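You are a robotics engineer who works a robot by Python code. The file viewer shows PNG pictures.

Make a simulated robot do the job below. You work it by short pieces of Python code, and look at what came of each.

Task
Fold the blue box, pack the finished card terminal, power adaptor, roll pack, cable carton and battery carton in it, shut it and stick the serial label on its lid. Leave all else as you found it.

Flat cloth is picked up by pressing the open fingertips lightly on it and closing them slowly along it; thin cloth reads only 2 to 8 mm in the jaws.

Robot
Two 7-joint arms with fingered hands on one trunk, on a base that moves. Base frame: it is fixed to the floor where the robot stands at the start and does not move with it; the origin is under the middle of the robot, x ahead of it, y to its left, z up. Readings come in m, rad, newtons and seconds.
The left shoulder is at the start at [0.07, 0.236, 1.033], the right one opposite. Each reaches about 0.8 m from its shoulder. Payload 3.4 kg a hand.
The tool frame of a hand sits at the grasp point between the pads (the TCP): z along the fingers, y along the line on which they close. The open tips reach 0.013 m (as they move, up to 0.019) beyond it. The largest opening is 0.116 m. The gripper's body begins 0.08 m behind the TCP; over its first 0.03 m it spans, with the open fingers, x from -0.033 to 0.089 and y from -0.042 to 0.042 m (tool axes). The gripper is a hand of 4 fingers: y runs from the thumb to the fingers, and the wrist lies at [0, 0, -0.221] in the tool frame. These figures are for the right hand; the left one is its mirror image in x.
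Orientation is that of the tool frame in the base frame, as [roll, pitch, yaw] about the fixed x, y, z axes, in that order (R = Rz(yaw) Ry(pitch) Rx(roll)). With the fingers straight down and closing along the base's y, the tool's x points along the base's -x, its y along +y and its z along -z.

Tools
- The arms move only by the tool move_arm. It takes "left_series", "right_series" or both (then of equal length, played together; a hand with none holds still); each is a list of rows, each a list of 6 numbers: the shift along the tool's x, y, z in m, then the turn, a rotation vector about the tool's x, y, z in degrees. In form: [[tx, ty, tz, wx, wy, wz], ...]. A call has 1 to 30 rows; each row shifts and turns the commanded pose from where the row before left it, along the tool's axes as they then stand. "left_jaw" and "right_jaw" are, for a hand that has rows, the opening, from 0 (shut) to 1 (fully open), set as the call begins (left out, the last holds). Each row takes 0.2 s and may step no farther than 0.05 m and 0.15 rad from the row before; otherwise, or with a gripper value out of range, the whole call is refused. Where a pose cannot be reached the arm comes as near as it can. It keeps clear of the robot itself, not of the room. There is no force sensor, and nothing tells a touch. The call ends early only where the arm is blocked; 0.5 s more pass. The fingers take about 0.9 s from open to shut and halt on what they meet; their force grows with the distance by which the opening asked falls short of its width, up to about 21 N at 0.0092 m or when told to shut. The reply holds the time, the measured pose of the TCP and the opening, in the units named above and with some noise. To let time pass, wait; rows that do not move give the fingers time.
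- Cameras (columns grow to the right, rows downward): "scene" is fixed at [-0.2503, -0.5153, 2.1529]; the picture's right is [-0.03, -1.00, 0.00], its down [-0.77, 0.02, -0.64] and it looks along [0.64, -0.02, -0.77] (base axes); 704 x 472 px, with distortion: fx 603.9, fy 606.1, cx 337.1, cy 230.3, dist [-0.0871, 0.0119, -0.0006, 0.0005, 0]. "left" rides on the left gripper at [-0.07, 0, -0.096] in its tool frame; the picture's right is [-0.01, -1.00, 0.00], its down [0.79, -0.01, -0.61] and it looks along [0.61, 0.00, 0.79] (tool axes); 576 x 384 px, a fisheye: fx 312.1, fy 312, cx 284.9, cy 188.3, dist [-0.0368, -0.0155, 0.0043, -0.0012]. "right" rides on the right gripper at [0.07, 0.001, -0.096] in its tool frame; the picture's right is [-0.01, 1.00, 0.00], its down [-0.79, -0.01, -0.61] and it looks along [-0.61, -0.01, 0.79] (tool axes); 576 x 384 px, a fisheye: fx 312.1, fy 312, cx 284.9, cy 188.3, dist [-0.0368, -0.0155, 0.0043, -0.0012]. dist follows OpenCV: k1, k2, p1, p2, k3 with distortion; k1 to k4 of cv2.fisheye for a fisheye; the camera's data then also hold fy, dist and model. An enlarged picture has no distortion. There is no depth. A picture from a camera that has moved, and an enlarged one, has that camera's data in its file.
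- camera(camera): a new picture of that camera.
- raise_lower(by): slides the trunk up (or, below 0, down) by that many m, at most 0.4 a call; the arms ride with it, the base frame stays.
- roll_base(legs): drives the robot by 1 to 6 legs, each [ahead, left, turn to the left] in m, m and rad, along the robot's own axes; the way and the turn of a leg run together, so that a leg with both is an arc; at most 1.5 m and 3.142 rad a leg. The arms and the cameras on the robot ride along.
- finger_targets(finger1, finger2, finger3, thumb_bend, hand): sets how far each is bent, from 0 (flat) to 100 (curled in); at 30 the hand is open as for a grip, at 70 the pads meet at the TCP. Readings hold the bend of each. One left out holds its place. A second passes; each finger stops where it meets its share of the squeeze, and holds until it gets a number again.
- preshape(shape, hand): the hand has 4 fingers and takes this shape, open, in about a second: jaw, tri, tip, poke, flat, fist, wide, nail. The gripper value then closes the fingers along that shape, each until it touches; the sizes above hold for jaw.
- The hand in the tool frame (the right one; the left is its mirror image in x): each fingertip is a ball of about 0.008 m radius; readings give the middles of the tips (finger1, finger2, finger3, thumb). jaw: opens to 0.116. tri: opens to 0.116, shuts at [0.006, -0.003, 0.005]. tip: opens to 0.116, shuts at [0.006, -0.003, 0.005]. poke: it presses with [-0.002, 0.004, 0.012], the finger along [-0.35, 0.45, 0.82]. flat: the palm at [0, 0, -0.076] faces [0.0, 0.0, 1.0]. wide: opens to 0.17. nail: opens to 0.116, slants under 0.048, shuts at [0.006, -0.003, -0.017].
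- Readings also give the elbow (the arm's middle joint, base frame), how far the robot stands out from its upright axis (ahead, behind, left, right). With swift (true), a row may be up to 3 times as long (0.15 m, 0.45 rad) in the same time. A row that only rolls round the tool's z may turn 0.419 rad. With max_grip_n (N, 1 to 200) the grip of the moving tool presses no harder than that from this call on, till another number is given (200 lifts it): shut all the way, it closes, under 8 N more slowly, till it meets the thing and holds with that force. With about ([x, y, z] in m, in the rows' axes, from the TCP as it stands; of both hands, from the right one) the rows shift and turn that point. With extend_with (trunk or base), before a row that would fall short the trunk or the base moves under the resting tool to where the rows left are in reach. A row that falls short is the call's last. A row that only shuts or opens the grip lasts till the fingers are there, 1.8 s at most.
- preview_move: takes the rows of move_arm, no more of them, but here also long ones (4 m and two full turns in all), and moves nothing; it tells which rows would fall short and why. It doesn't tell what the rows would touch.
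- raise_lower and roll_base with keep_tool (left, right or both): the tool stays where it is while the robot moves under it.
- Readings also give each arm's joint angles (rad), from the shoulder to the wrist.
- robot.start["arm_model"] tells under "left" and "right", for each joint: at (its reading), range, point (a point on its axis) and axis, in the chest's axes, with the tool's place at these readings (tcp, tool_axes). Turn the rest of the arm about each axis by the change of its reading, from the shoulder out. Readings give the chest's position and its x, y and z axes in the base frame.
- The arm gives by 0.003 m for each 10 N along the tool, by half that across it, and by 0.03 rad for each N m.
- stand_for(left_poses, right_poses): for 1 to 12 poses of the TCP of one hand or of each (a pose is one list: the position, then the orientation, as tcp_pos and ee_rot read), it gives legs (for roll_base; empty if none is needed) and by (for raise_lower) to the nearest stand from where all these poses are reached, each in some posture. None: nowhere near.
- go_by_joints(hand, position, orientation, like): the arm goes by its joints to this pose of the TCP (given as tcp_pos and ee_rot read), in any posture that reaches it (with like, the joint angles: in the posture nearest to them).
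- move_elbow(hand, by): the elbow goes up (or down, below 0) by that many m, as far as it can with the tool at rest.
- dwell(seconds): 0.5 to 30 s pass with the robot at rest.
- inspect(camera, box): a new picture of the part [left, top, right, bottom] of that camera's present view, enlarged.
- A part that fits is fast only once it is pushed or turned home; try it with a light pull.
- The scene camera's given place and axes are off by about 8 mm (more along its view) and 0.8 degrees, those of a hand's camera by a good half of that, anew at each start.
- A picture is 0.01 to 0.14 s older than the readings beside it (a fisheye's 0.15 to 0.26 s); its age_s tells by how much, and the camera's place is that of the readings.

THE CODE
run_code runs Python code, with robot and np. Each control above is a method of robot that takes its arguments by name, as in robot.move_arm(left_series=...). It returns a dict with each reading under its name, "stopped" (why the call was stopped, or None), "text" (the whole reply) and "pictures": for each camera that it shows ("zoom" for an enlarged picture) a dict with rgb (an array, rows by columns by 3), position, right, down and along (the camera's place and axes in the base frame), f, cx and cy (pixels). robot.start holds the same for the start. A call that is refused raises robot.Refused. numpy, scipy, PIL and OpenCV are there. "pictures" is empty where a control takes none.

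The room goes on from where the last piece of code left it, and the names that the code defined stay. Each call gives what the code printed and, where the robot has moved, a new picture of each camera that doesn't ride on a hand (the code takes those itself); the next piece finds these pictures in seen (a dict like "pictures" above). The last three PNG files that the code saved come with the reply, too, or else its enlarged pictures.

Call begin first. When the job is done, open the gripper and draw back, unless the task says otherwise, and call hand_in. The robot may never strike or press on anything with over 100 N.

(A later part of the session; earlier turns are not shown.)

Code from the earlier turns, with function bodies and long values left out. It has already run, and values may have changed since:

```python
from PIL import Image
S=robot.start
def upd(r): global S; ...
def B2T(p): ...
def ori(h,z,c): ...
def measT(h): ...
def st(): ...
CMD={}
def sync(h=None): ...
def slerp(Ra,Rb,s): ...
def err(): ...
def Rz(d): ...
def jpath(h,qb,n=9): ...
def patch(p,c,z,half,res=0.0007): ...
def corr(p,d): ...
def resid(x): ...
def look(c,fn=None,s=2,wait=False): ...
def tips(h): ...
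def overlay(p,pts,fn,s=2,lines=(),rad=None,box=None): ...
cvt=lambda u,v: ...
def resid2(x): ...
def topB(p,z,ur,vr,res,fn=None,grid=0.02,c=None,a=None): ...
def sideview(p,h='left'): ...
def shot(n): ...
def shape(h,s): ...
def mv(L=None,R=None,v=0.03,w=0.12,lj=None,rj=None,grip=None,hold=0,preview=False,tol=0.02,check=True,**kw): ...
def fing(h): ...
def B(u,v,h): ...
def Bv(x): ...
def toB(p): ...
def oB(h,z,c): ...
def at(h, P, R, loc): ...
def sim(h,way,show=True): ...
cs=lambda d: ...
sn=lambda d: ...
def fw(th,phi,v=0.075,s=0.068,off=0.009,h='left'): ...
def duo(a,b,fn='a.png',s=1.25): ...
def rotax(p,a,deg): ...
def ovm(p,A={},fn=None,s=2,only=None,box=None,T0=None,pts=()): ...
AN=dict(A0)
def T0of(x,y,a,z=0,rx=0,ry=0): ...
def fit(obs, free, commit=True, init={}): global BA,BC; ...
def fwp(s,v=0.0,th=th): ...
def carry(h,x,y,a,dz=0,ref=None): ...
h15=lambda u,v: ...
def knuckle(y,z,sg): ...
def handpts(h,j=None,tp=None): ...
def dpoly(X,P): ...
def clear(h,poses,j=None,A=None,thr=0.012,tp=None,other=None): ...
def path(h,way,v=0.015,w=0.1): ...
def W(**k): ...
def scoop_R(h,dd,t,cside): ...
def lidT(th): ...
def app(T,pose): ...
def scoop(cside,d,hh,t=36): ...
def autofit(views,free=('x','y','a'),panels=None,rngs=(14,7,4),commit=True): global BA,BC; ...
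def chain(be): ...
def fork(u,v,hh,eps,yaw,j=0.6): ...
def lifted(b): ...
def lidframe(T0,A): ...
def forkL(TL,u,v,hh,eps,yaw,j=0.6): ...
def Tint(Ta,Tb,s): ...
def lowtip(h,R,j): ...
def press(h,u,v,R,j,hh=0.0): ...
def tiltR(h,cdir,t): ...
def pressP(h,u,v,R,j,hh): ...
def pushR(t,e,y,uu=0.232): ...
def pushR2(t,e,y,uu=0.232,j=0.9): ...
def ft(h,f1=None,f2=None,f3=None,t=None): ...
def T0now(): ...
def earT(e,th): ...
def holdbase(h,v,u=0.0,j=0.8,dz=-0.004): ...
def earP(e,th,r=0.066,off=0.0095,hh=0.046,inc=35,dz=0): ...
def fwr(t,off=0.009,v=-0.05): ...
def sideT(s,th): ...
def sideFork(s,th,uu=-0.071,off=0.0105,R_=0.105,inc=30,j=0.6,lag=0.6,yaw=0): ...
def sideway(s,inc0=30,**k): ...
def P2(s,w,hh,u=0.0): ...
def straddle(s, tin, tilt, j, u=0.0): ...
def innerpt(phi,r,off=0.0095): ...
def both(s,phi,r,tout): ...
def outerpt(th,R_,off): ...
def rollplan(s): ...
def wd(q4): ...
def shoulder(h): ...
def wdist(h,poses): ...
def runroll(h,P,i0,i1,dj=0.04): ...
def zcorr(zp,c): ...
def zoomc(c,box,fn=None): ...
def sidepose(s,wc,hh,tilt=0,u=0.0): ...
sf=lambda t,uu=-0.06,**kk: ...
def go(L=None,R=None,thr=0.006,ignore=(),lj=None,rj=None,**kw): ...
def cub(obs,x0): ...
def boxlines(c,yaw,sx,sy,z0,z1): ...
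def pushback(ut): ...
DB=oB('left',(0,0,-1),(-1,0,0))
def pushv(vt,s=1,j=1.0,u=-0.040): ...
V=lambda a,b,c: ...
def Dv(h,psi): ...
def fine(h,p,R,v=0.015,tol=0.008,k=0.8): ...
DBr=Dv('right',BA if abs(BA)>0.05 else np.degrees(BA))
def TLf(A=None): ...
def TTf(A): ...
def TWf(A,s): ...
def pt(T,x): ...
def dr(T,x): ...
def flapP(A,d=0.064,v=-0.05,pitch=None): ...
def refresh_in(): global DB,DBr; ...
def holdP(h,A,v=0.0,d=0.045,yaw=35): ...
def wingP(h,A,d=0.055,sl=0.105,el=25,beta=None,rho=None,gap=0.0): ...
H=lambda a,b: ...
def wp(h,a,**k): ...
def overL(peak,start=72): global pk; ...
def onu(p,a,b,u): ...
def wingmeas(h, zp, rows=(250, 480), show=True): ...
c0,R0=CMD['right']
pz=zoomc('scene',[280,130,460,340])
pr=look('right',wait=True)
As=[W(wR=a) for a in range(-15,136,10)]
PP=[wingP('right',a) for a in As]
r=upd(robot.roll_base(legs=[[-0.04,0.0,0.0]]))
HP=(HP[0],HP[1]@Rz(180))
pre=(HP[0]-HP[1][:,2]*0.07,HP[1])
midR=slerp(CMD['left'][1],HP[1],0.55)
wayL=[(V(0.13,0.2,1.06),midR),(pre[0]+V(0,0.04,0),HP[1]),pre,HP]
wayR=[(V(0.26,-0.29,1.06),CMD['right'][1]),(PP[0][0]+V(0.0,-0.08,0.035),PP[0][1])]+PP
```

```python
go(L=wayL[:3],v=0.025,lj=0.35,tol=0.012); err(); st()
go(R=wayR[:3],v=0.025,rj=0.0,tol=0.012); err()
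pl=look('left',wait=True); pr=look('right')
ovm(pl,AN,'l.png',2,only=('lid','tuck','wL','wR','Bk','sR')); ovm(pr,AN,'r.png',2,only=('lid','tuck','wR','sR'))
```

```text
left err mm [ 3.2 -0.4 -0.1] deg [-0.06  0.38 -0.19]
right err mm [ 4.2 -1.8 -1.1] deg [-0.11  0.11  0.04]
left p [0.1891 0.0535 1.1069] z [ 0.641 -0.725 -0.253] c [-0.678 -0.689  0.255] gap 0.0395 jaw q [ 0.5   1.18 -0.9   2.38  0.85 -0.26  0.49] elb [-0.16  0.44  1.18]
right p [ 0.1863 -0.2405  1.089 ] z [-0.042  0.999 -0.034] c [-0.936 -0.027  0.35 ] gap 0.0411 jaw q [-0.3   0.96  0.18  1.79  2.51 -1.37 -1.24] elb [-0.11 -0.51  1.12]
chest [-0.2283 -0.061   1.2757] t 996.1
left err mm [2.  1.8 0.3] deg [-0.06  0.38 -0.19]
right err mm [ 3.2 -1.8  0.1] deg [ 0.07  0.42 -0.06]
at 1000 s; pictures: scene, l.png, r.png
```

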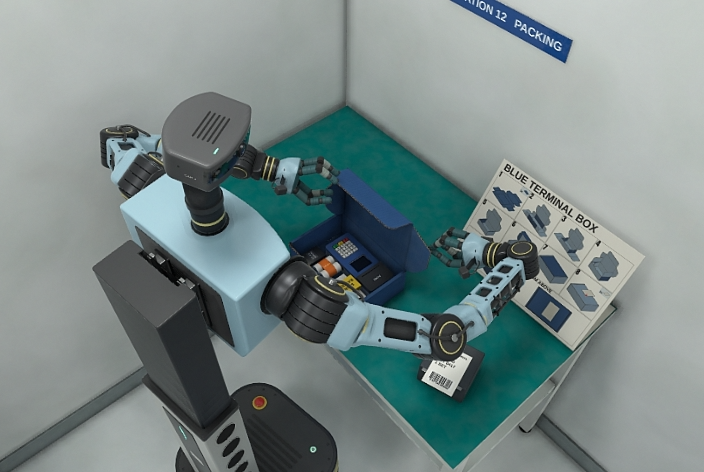

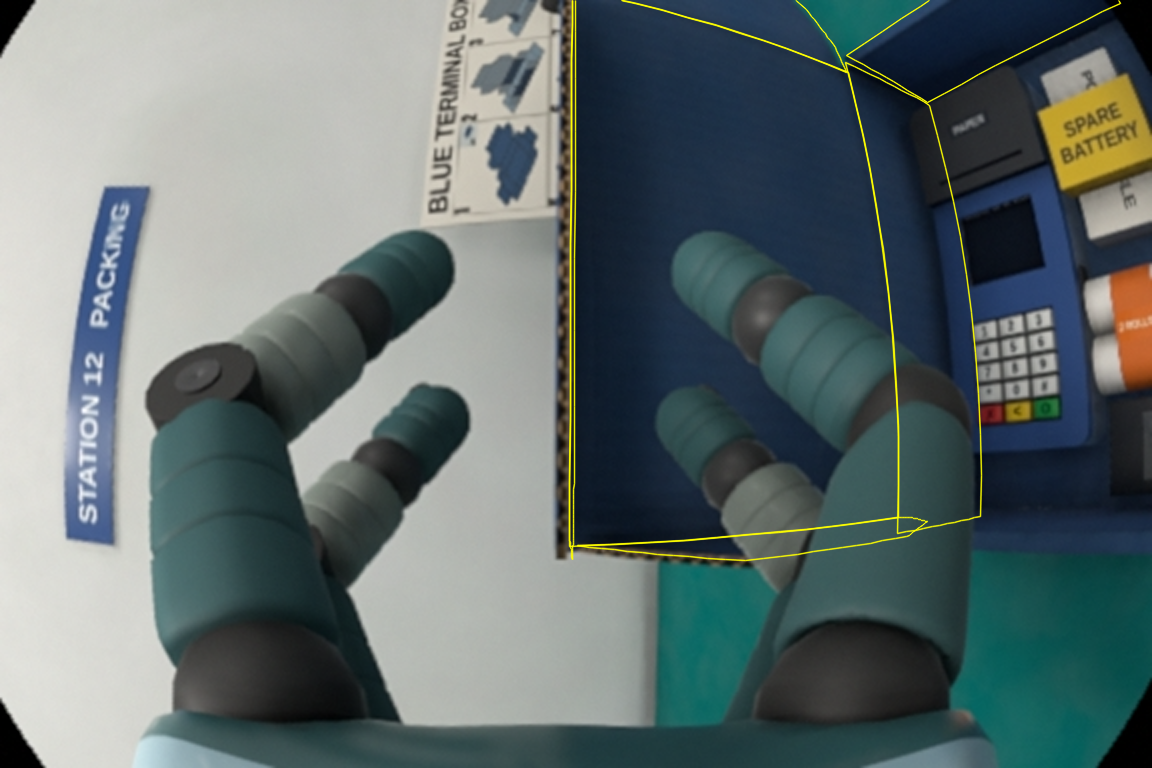

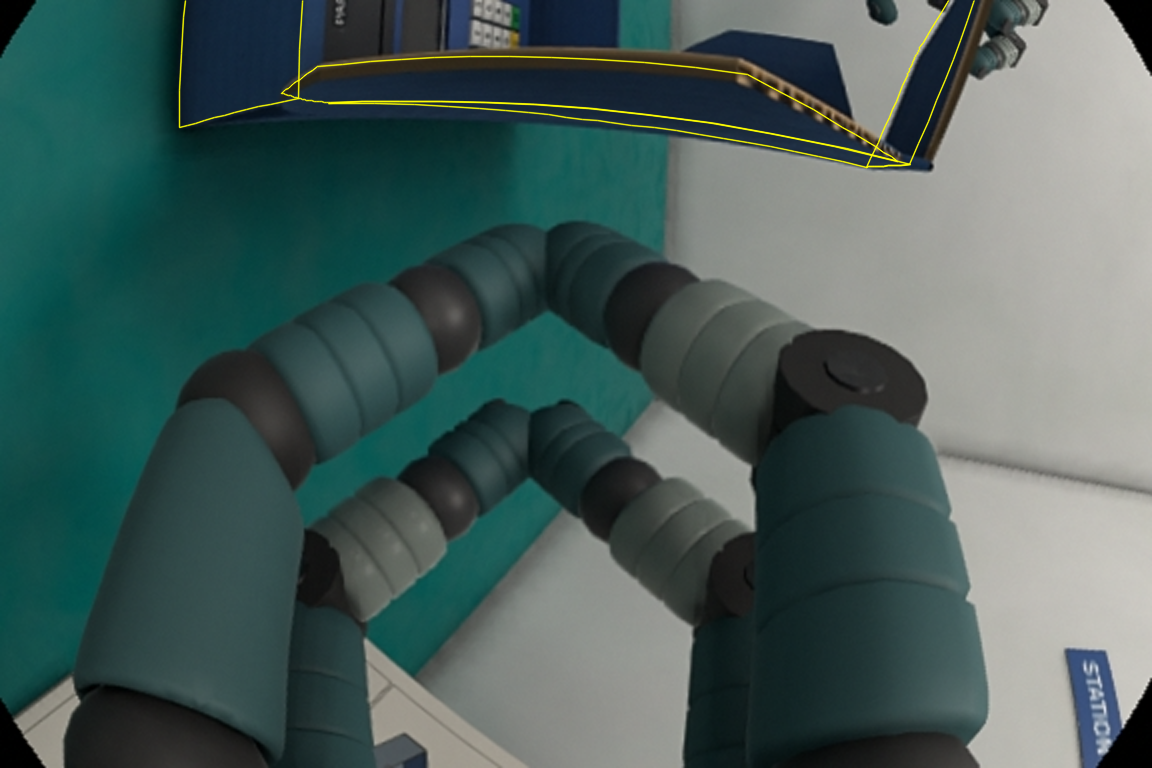

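```python
oL=V(-0.0025,-0.001,0); oR=V(-0.003,0.002,0)
def sh(P,o): return (P[0]+o,P[1])
mv(L=[sh(HP,oL)],v=0.012,tol=0.008); mv(lj=0.0,grip=200,hold=5); fing('left')
mv(R=[sh(wingP('right',W(wR=a)),oR) for a in range(-5,61,5)],v=0.008,w=0.1,tol=0.009); err()
A=W(wR=60)
pr=look('right',wait=True); pl=look('left'); pz=zoomc('scene',[280,130,460,340])
ovm(pr,A,'r.png',2,only=('lid','tuck','wR','sR','tR')); ovm(pz,A,'z.png',1,only=('lid','tuck','wL','wR','Bk','sL','sR')); ovm(pl,A,'l.png',2,only=('lid','tuck','wR','sR','Bk'))
```

```text
left tcp [0.2291 0.003  1.0902] gap 0.0 bend [71.0, 71.0, 71.0, 71.0] tips [ 0.0059  0.0057  0.0053  0.0045 -0.0066  0.0038 -0.0067  0.004 ]
left err mm [0.3 0.7 0.7] deg [-0.01  0.1  -0.09]
right err mm [ 4.2 -1.7 -1.5] deg [ 0.19  0.09 -0.12]
at 1010 s; pictures: scene, r.png, z.png, l.png
```

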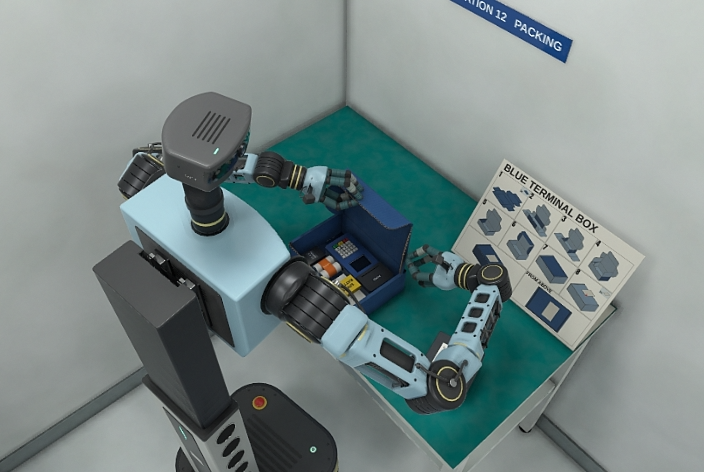

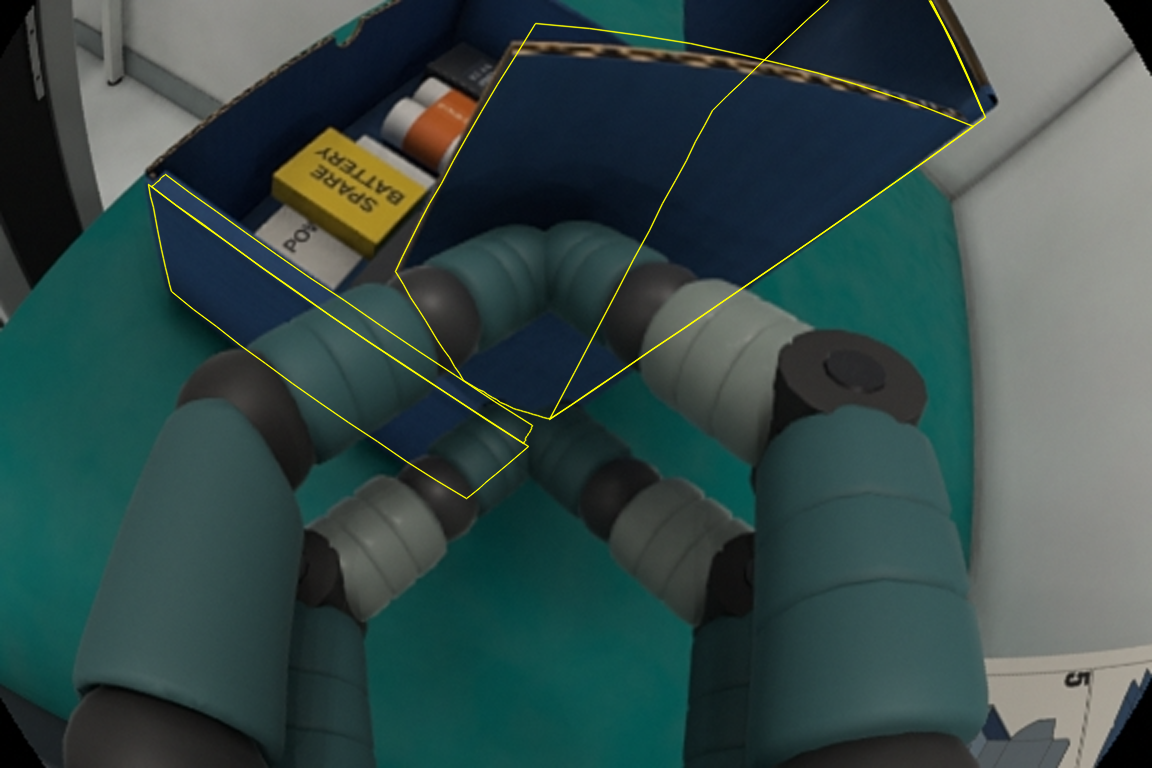

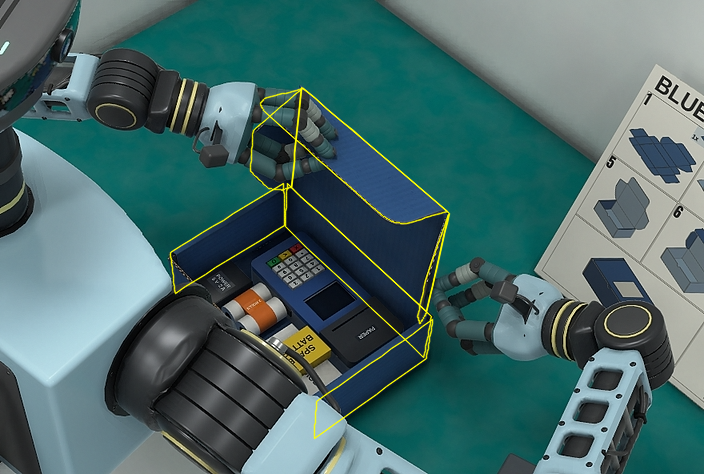

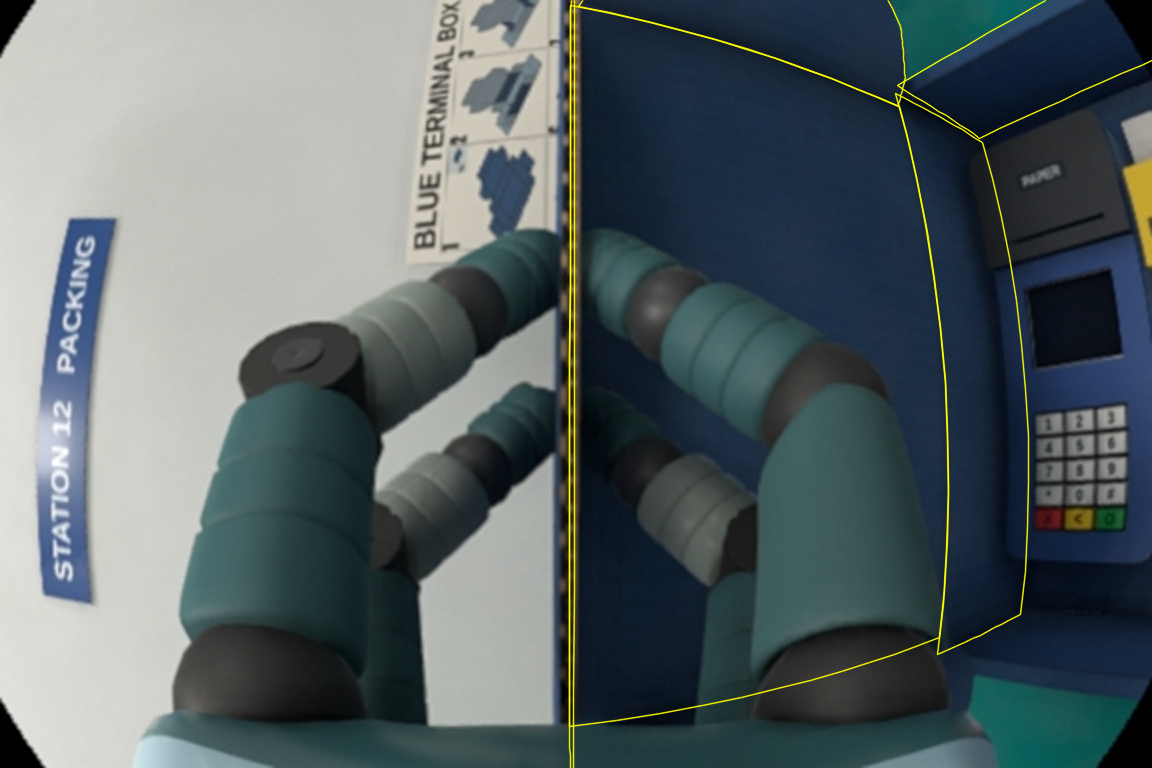

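```python
mv(R=[sh(wingP('right',W(wR=a)),oR) for a in list(range(65,126,5))+[127]],v=0.008,w=0.1,tol=0.009); err()
pk=look('right',wait=True); ovm(pk,W(wR=127),'r0.png',2,only=('lid','tuck','wR','sR','tR'))
mv(R=[sh(wp('right',a),oR) for a in (117,107,97,87,77,72)],v=0.008,w=0.1,tol=0.009)
AN['wR']=88
c0,R0=CMD['right']
midR=(B(-0.03,-0.21,0.18),ori('right',V(0,0.5,-0.85),V(-0.7,0.3,0.5))); viewR=(B(-0.04,-0.122,0.17)+oR,DBr)
mv(R=[(c0+V(-0.02,-0.04,0.01),R0)],v=0.02)
way=[midR,(B(-0.04,-0.18,0.17),DBr),viewR]
clear('right',path('right',way),j=0.6,thr=0.03,other=(*CMD['left'],0.0))
go(R=way,v=0.03,rj=0.6,tol=0.012)
pr=look('right',wait=True); ovm(pr,AN,'r.png',2,only=('lid','tuck','wR','sR','tR','iR'))
zr=zoomc('right',[180,190,360,370],'z.png')
```

```text
left err mm [0.6 0.7 0.6] deg [-0.01  0.1  -0.09]
right err mm [ 3.7 -2.4 -1.7] deg [ 0.19  0.13 -0.18]
right near: {'wR': (0.0283, 'knu1', 16)}
at 1024 s; pictures: scene, r0.png, r.png, z.png
```

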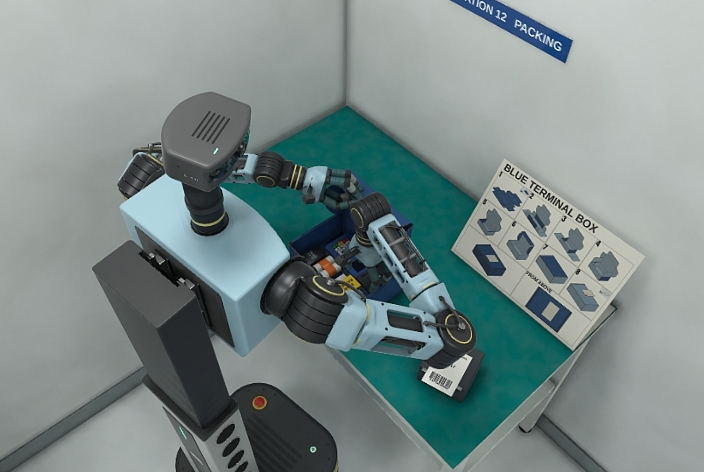

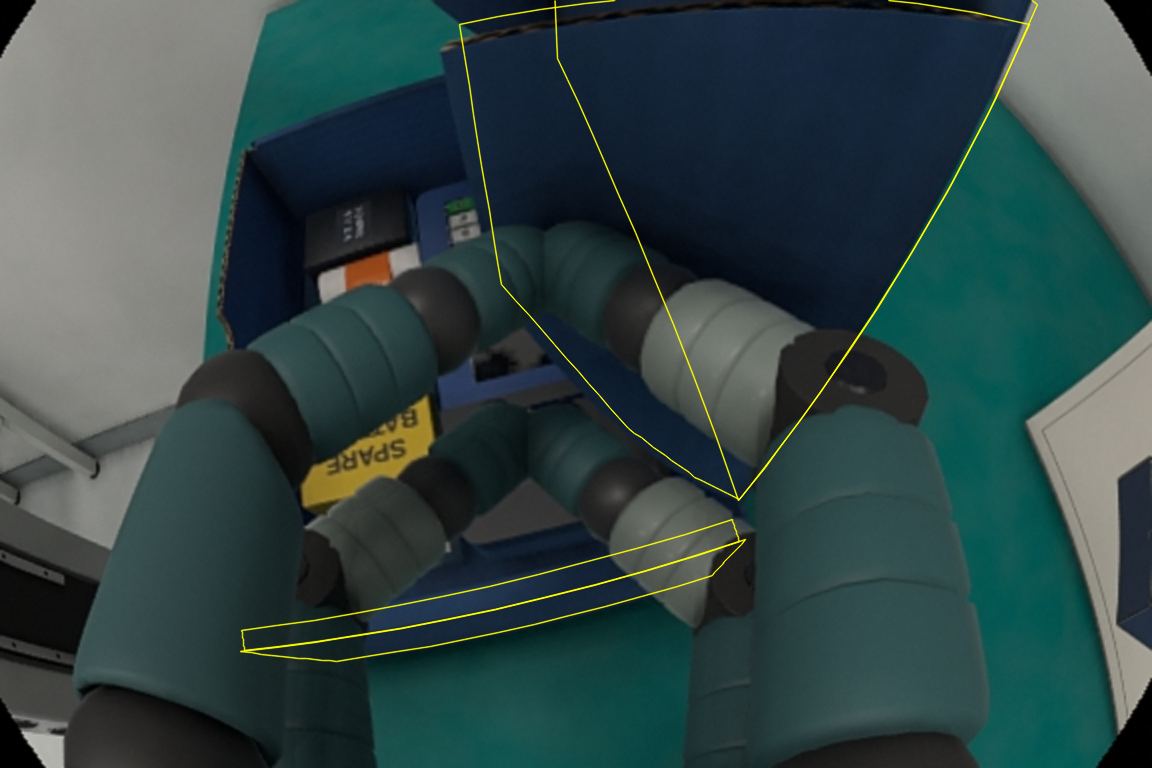

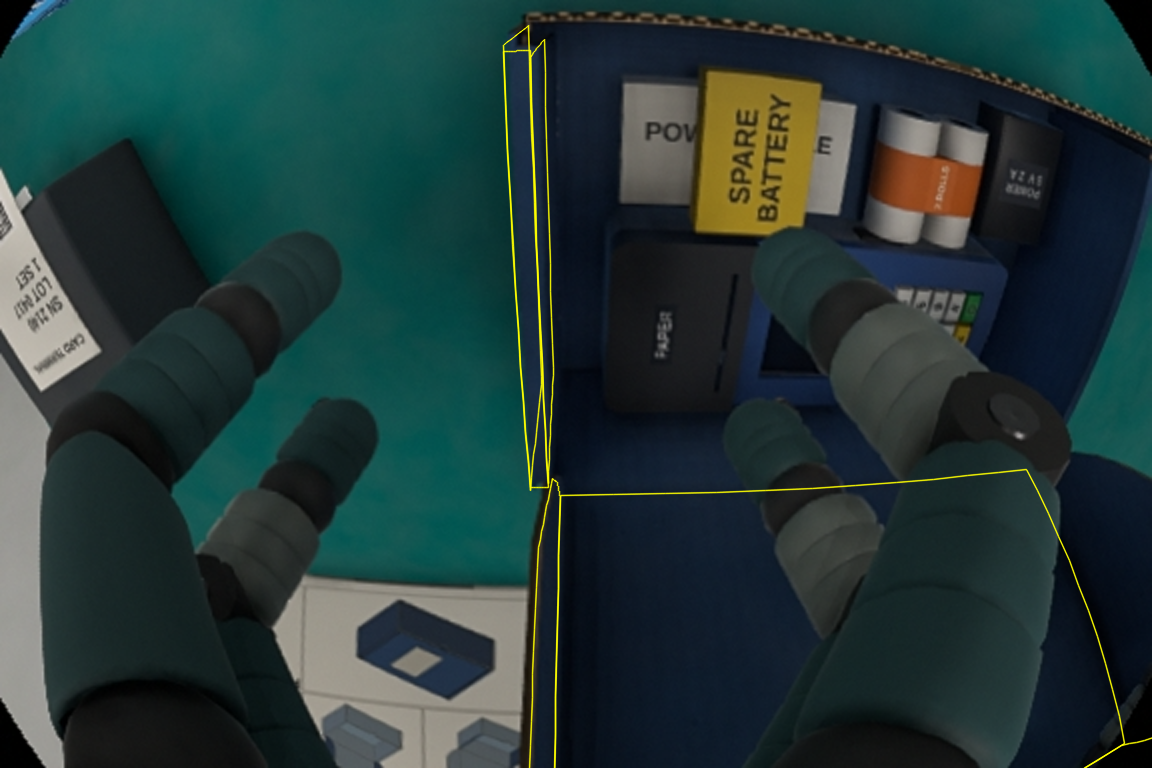

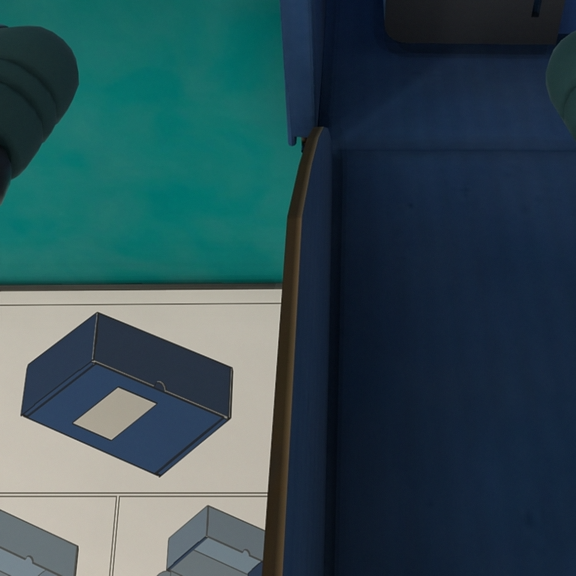

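```python
print('cam',toB(pr['position']))
for nm,(a,b,u) in dict(wout=(288,217,0.023),win=(302,217,0.023),wout2=(267,500,0.027),win2=(286,500,0.027),w0out=(312,129,0.06),w0in=(323,129,0.06),cre=(331,450,0.098),wallin=(316,120,0.075),wallout=(289,140,0.087)).items():
    print(nm,onu(zr,a,b,u))
zw=zoomc('right',[215,5,335,125],'z.png')
```

```text
cam [-0.1047 -0.1141  0.2567]
wout [ 0.023  -0.126   0.1567]
win [ 0.023  -0.1233  0.1567]
wout2 [ 0.027  -0.1265  0.2048]
win2 [ 0.027  -0.1237  0.2048]
w0out [ 0.06   -0.1245  0.098 ]
w0in [ 0.06   -0.1214  0.098 ]
cre [ 0.098  -0.1188  0.1658]
wallin [ 0.075  -0.1243  0.0798]
wallout [ 0.087  -0.1333  0.0767]
at 1024 s; pictures: z.png
```

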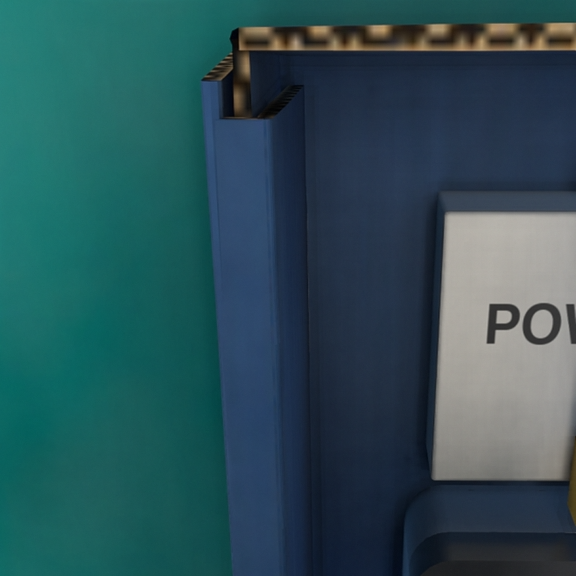

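```python
AN['wR']=86.3
def overR(peak,start=74):
    p0=sh(wp('right',start),oR)
    go(R=[(B(-0.04,-0.18,0.17),DBr),midR],v=0.03,tol=0.012)
    go(R=[(p0[0]+V(-0.015,-0.035,0.01),p0[1]),p0],v=0.02,rj=0.0,tol=0.01,thr=0.002)
    mv(R=[sh(wp('right',a),oR) for a in np.linspace(start+6,peak,11)],v=0.008,w=0.1,tol=0.009); err()
    upd(robot.dwell(seconds=0.5))
    mv(R=[sh(wp('right',a),oR) for a in np.linspace(peak-8,start+4,6)],v=0.008,w=0.1,tol=0.009)
    c0,R0=CMD['right']
    mv(R=[(c0+V(-0.02,-0.04,0.01),R0)],v=0.02)
    go(R=[midR,(B(-0.04,-0.18,0.17),DBr),viewR],v=0.03,rj=0.6,tol=0.012)
overR(130.5)
upd(robot.dwell(seconds=0.5))
zr=zoomc('right',[180,190,360,370],'z.png')
print(wingmeas('right',zr,rows=(250,500)))
```

```text
left err mm [0.6 0.7 0.6] deg [-0.01  0.1  -0.09]
right err mm [ 2.5 -1.1 -1. ] deg [ 0.09  0.27 -0.25]
[(np.int64(339), np.int64(352)), (np.int64(151), np.int64(354))]
at 1042 s; pictures: scene, z.png
```

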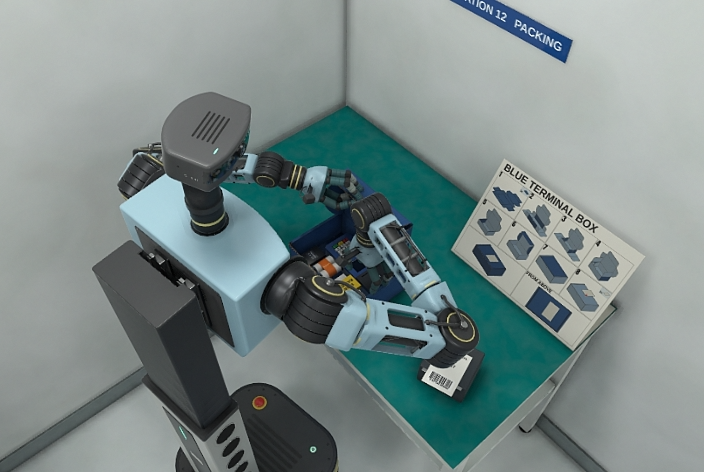

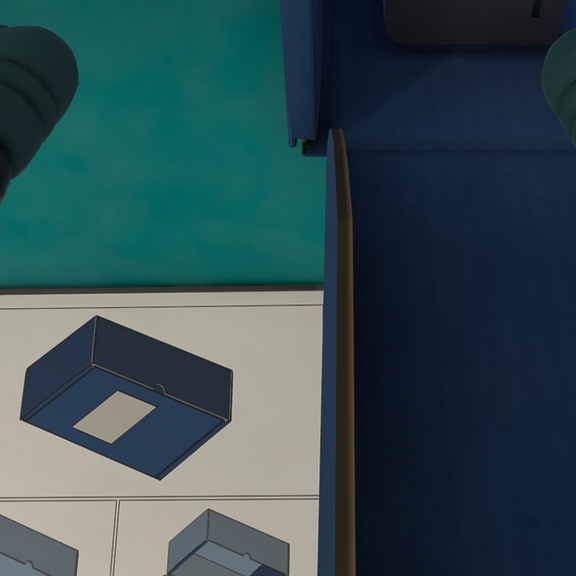

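```python
AN['wR']=94.5
go(R=[(B(-0.04,-0.19,0.17),DBr),(V(0.16,-0.27,1.04),DBr)],v=0.03)
mv(lj=0.35,hold=4)
c0,R0=CMD['left']
mv(L=[(c0-R0[:,2]*0.07,R0)],v=0.015,tol=0.01)
RA=oB('left',V(sn(45),0,-cs(45)),V(-1,0,0))
pA=B(0.019,0.128,0.16)
way=[(B(-0.02,0.10,0.25),slerp(R0,RA,0.5)),(B(-0.035,0.125,0.19),RA),(B(-0.02,0.128,0.17),RA)]
print(wdist('left',path('left',way+[(pA,RA)]))); sim('left',way+[(pA,RA)]); clear('left',path('left',way+[(pA,RA)]),thr=0.03)
go(L=way,v=0.025,tol=0.012); err()
pl=look('left',wait=True); ovm(pl,AN,'l.png',2,only=('lid','tuck','wL','sL','tL','iL'))
```

```text
(np.float64(0.226), np.float64(0.29))
left q [ 0.81  0.84 -1.35  2.3   0.22 -1.36 -0.3 ] err 0.0243 elb [-0.08  0.39  1.14] wrist [0.05 0.11 1.14] maxY 0.443
left near: {'tuck': (0.0115, 'tip1', 5), 'wL': (0.0102, 'tip1', 21)}
left hand would fall short: row 8, 9, 11, 13 (row 8: joint 4 at its end (1 is at the shoulder); short by 0.01 m and 0.122 rad; another posture of the arm reaches the last pose; with extend_with the robot looks for a place from which the rows are in reach)
left fingertips at the last pose, as now bent (base frame): [[0.764, -0.489, 0.977], [0.78, -0.511, 1.003], [0.825, -0.476, 1.004], [0.809, -0.455, 0.977]]
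Traceback (most recent call last):
  File "code182", line 11, in <module>
    go(L=way,v=0.025,tol=0.012); err()
    ~~^^^^^^^^^^^^^^^^^^^^^^^^^
  File "code100", line 12, in go
    return mv(L=L,R=R,lj=lj,rj=rj,**kw)
RuntimeError: not in reach, nothing moved
at 1047 s; pictures: scene
```

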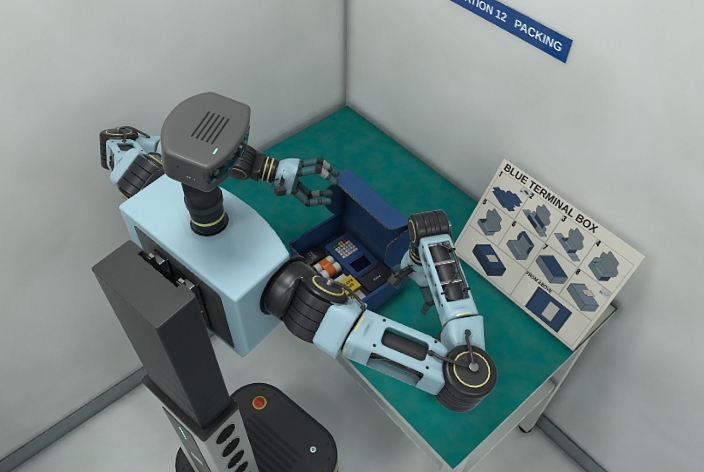

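```python
r=upd(robot.roll_base(legs=[[-0.05,0.0,0.0]])); print(r['stopped']); sync()
R0=CMD['left'][1]
way=[(B(-0.035,0.10,0.23),slerp(R0,RA,0.5)),(B(-0.035,0.125,0.18),RA),(B(-0.02,0.128,0.165),RA)]
print(wdist('left',path('left',way+[(pA,RA)]))); sim('left',way+[(pA,RA)]); clear('left',path('left',way+[(pA,RA)]),thr=0.03)
go(L=way,v=0.025,tol=0.012); err()
pl=look('left',wait=True); ovm(pl,AN,'l.png',2,only=('lid','tuck','wL','sL','tL','iL'))
```

```text
None
(np.float64(0.268), np.float64(0.331))
left q [ 0.9   0.79 -1.34  2.13  0.31 -1.26 -0.36] err 0.0 elb [-0.11  0.38  1.15] wrist [0.05 0.11 1.14] maxY 0.433
left near: {'wL': (0.0102, 'tip1', 21)}
left err mm [-3.9 -0.9  1. ] deg [-0.1   0.08  0.15]
right err mm [-0.5 -1.8  2.2] deg [-0.   -0.06 -0.  ]
at 1053 s; pictures: scene, l.png
```

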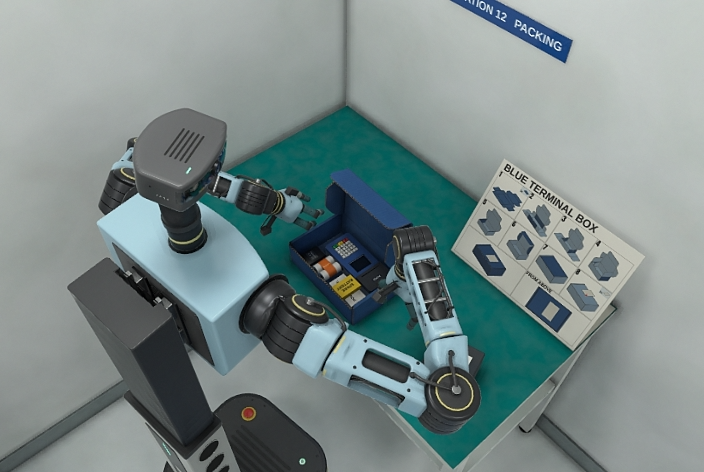

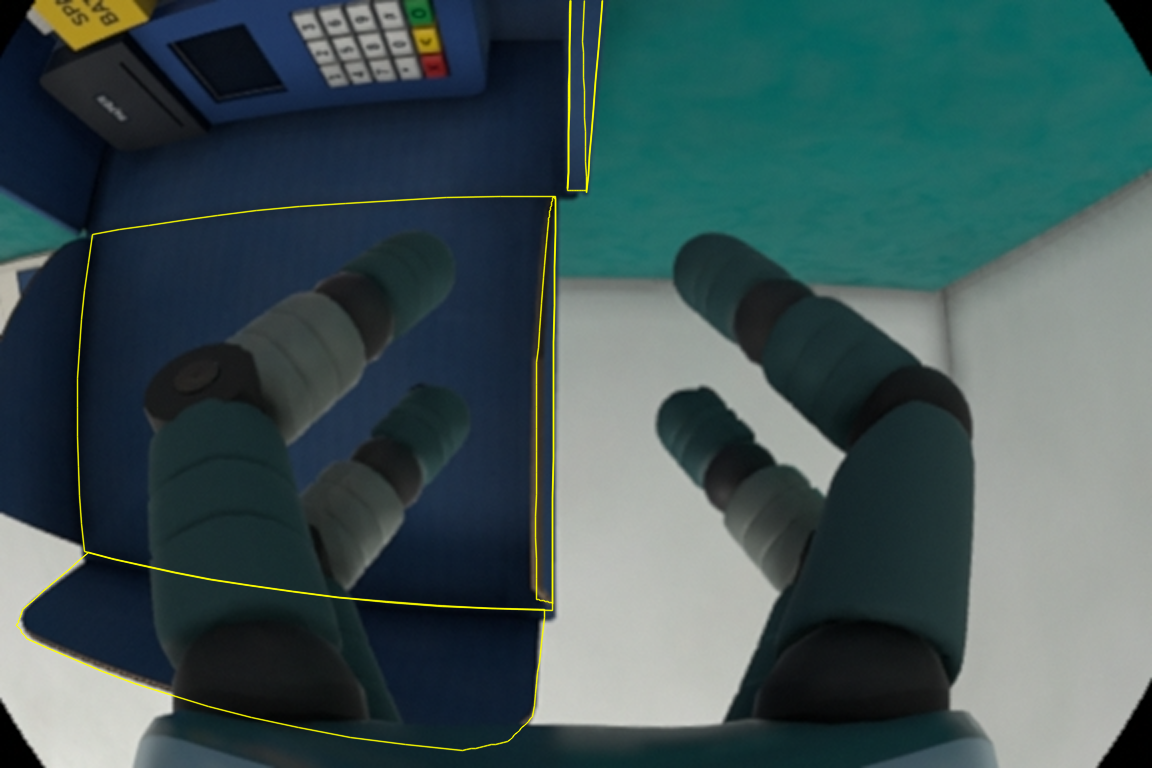

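```python
vp=CMD['left']
z0=zoomc('left',[190,80,370,310])
oL=V(0.0035,0.0005,-0.001)
mv(L=[(pA+oL,RA)],v=0.012,tol=0.009)
mv(L=[(B(0.019,0.136,0.16)+oL,RA)],v=0.004,tol=0.009); print(toB(measT('left')[0]))
z1=look('left',wait=True)
mv(L=[(B(0.019,0.1425,0.16)+oL,RA)],v=0.002,tol=0.009); print(toB(measT('left')[0]))
z2=look('left',wait=True)
mv(L=[(pA+oL,RA)],v=0.003,tol=0.009); mv(L=[vp],v=0.012); upd(robot.dwell(seconds=0.5))
z3=zoomc('left',[190,80,370,310])
Image.fromarray(np.hstack([z0['rgb'],z3['rgb']])).save('z.png')
Image.fromarray(np.hstack([z1['rgb'][60:360,170:400],z2['rgb'][60:360,170:400]])).resize((1380,900)).save('l.png')
print(z0['rgb'].shape)
```

```text
[0.0199 0.1353 0.1602]
[0.0186 0.1404 0.1594]
(576, 576, 3)
at 1060 s; pictures: scene, z.png, l.png
```

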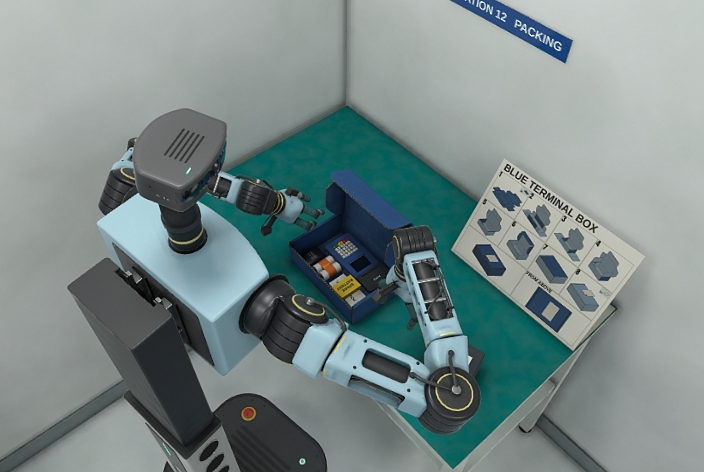

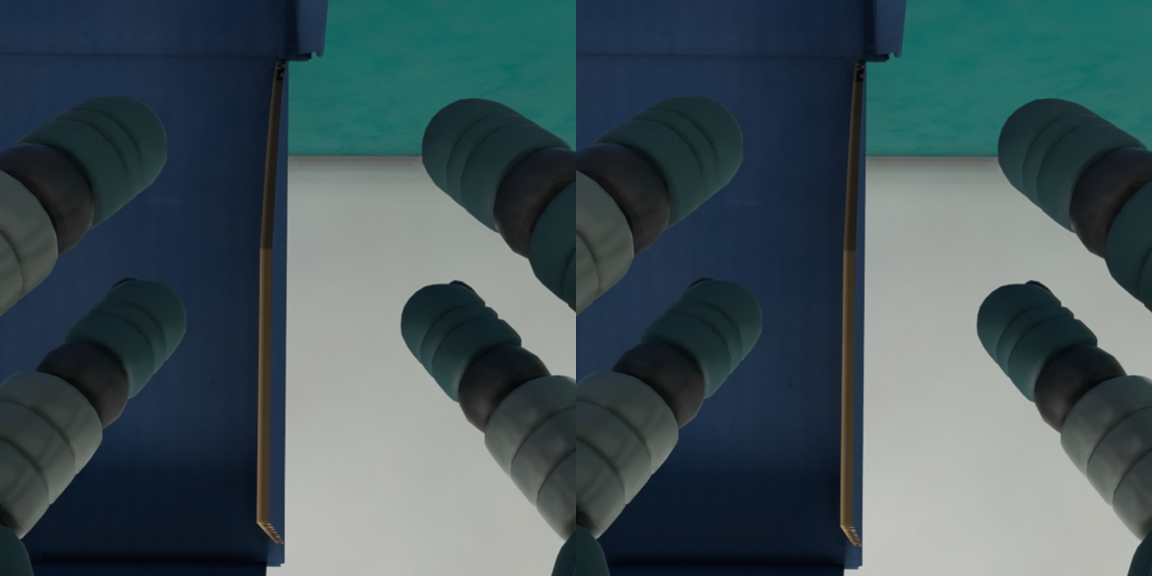

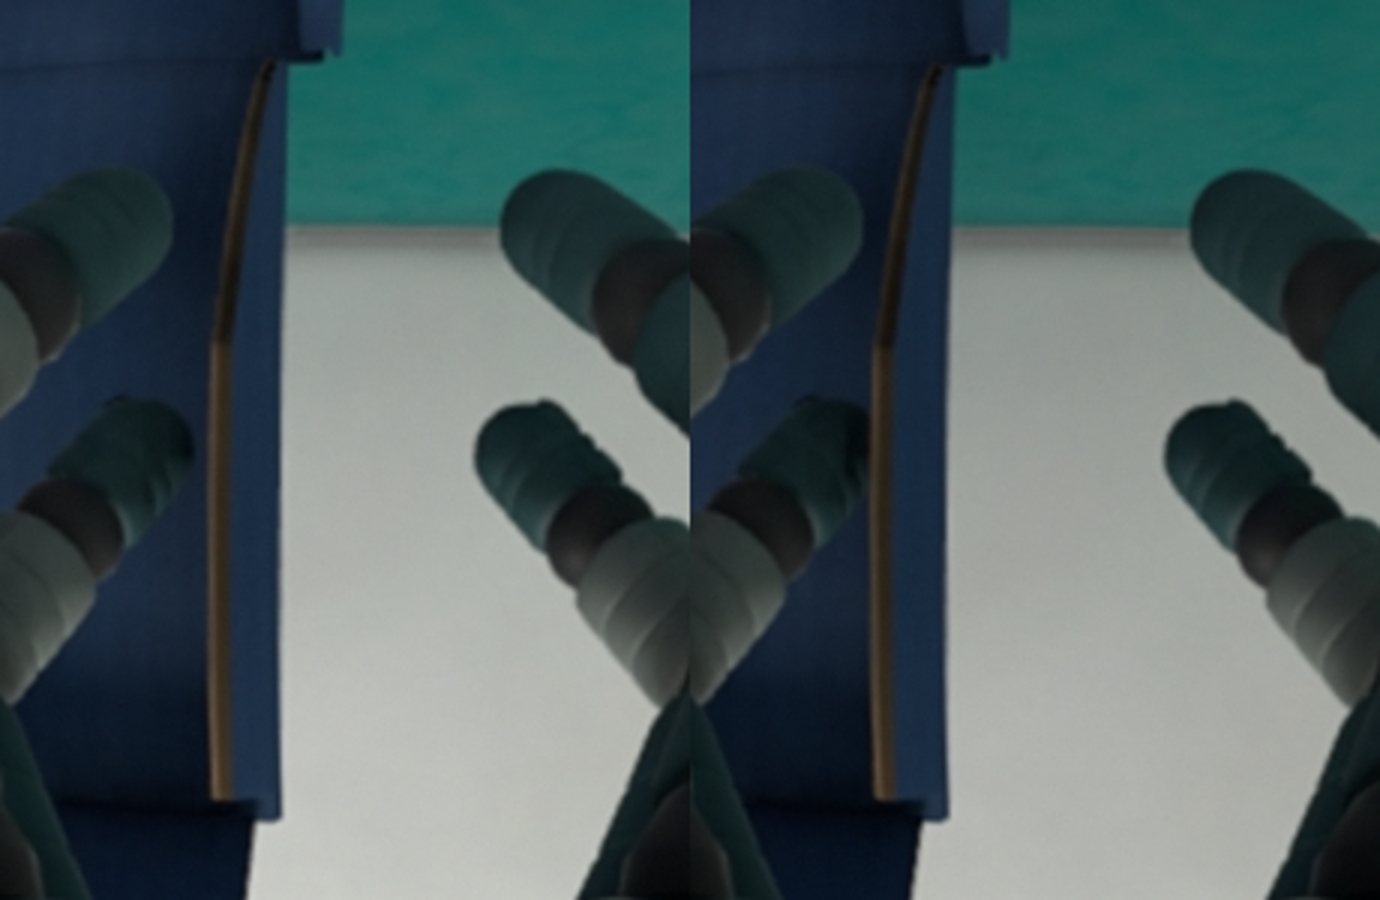

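```python
mv(L=[(pA+oL,RA)],v=0.012,tol=0.009)
mv(L=[(B(0.019,0.138,0.16)+oL,RA)],v=0.004,tol=0.009)
mv(L=[(B(0.019,0.1452,0.16)+oL,RA)],v=0.002,tol=0.009); upd(robot.dwell(seconds=0.5)); print(toB(measT('left')[0]))
mv(L=[(pA+oL,RA)],v=0.003,tol=0.009); mv(L=[vp],v=0.012); upd(robot.dwell(seconds=0.5))
z4=zoomc('left',[190,80,370,310])
Image.fromarray(np.hstack([z0['rgb'],z4['rgb']])).save('z.png')
for zz in (z0,z3,z4):
    im=zz['rgb'].astype(float); r_=400
    a,b=wingmeas('left',zz,rows=(r_,))[0]
    row_=im[r_-4:r_+5].mean(0).sum(1); e=a+np.argmax(row_[a:a+60]>330)
    print(a,b,e,onu(zz,a-0.5,r_,0.025)[1],onu(zz,b+0.5,r_,0.025)[1],onu(zz,e-0.5,r_,0.099)[1])
```

```text
[0.0184 0.1427 0.1598]
258 269 286 0.11811907925488283 0.1208810399998527 0.12369099917528327
266 276 287 0.11899732404703992 0.12151770902256909 0.12296175185640801
278 290 291 0.12306700427555818 0.12605090091144425 0.1256774068973646
at 1068 s; pictures: scene, z.png
```

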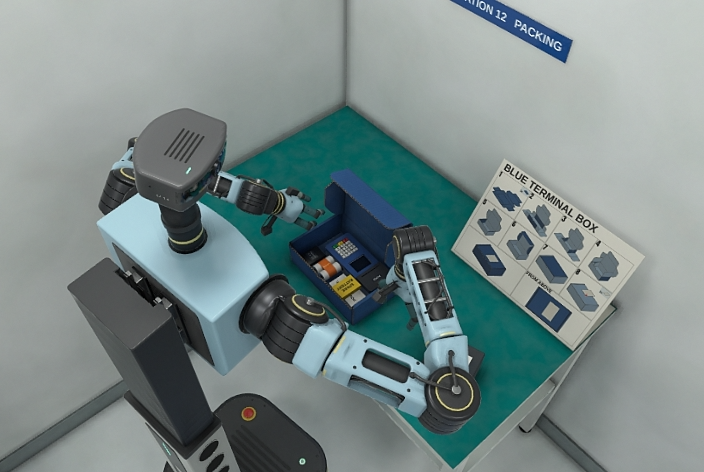

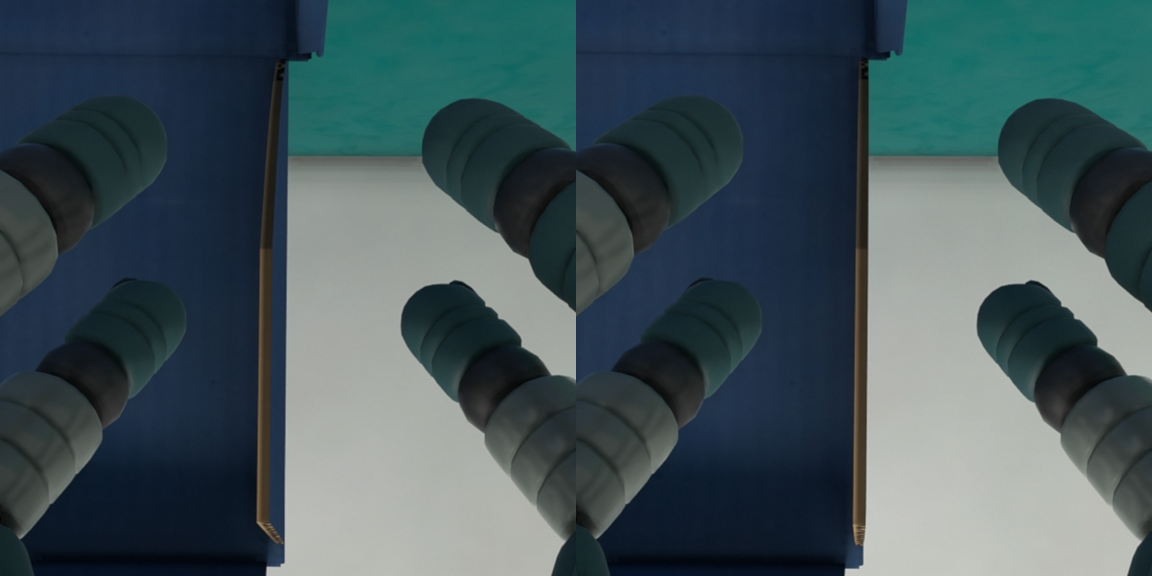

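```python
AN['wL']=89
go(L=[(B(-0.04,0.15,0.18),RA),(V(0.09,0.29,1.04),DB)],v=0.03)
x,y=B2T(S['chest position'])[:2]; print(x,y)
hd=S['robot x, y, heading'][2]+0.8955; print(np.degrees(hd))
r=upd(robot.roll_base(legs=[[0,0,-hd],[-0.21-x,-0.05-y,0]])); print(r['stopped']); sync(); st()
pz=zoomc('scene',[280,130,460,340])
autofit([pz],free=('x','y','a','lid'),panels=('lid','sR','sL','Bk','F','wL'),commit=False)
ovm(pz,AN,'z.png',2,only=('lid','tuck','wL','wR','Bk','sL','sR','F'))
```

```text
-0.27809867805915467 -0.06689981812499747
8.966789493797382
None
left p [0.2021 0.2471 1.0407] z [ 0.001  0.002 -1.   ] c [-0.984  0.177 -0.001] gap 0.0407 jaw q [ 1.16  1.23 -1.15  2.04  1.46 -1.66 -0.98] elb [-0.04  0.43  1.24]
right p [ 0.1406 -0.3214  1.0422] z [-0.001  0.005 -1.   ] c [-0.983  0.181  0.002] gap 0.0692 jaw q [ 0.85  1.32 -0.85  2.31  1.46 -1.69 -0.47] elb [-0.06 -0.55  1.23]
chest [-0.2153 -0.0496  1.2737] t 1072.9
autofit {'x': 0.1817, 'y': -0.0189, 'a': -0.7834, 'lid': -2.9237} n 70 med 0.79
at 1073 s; pictures: scene, z.png
```

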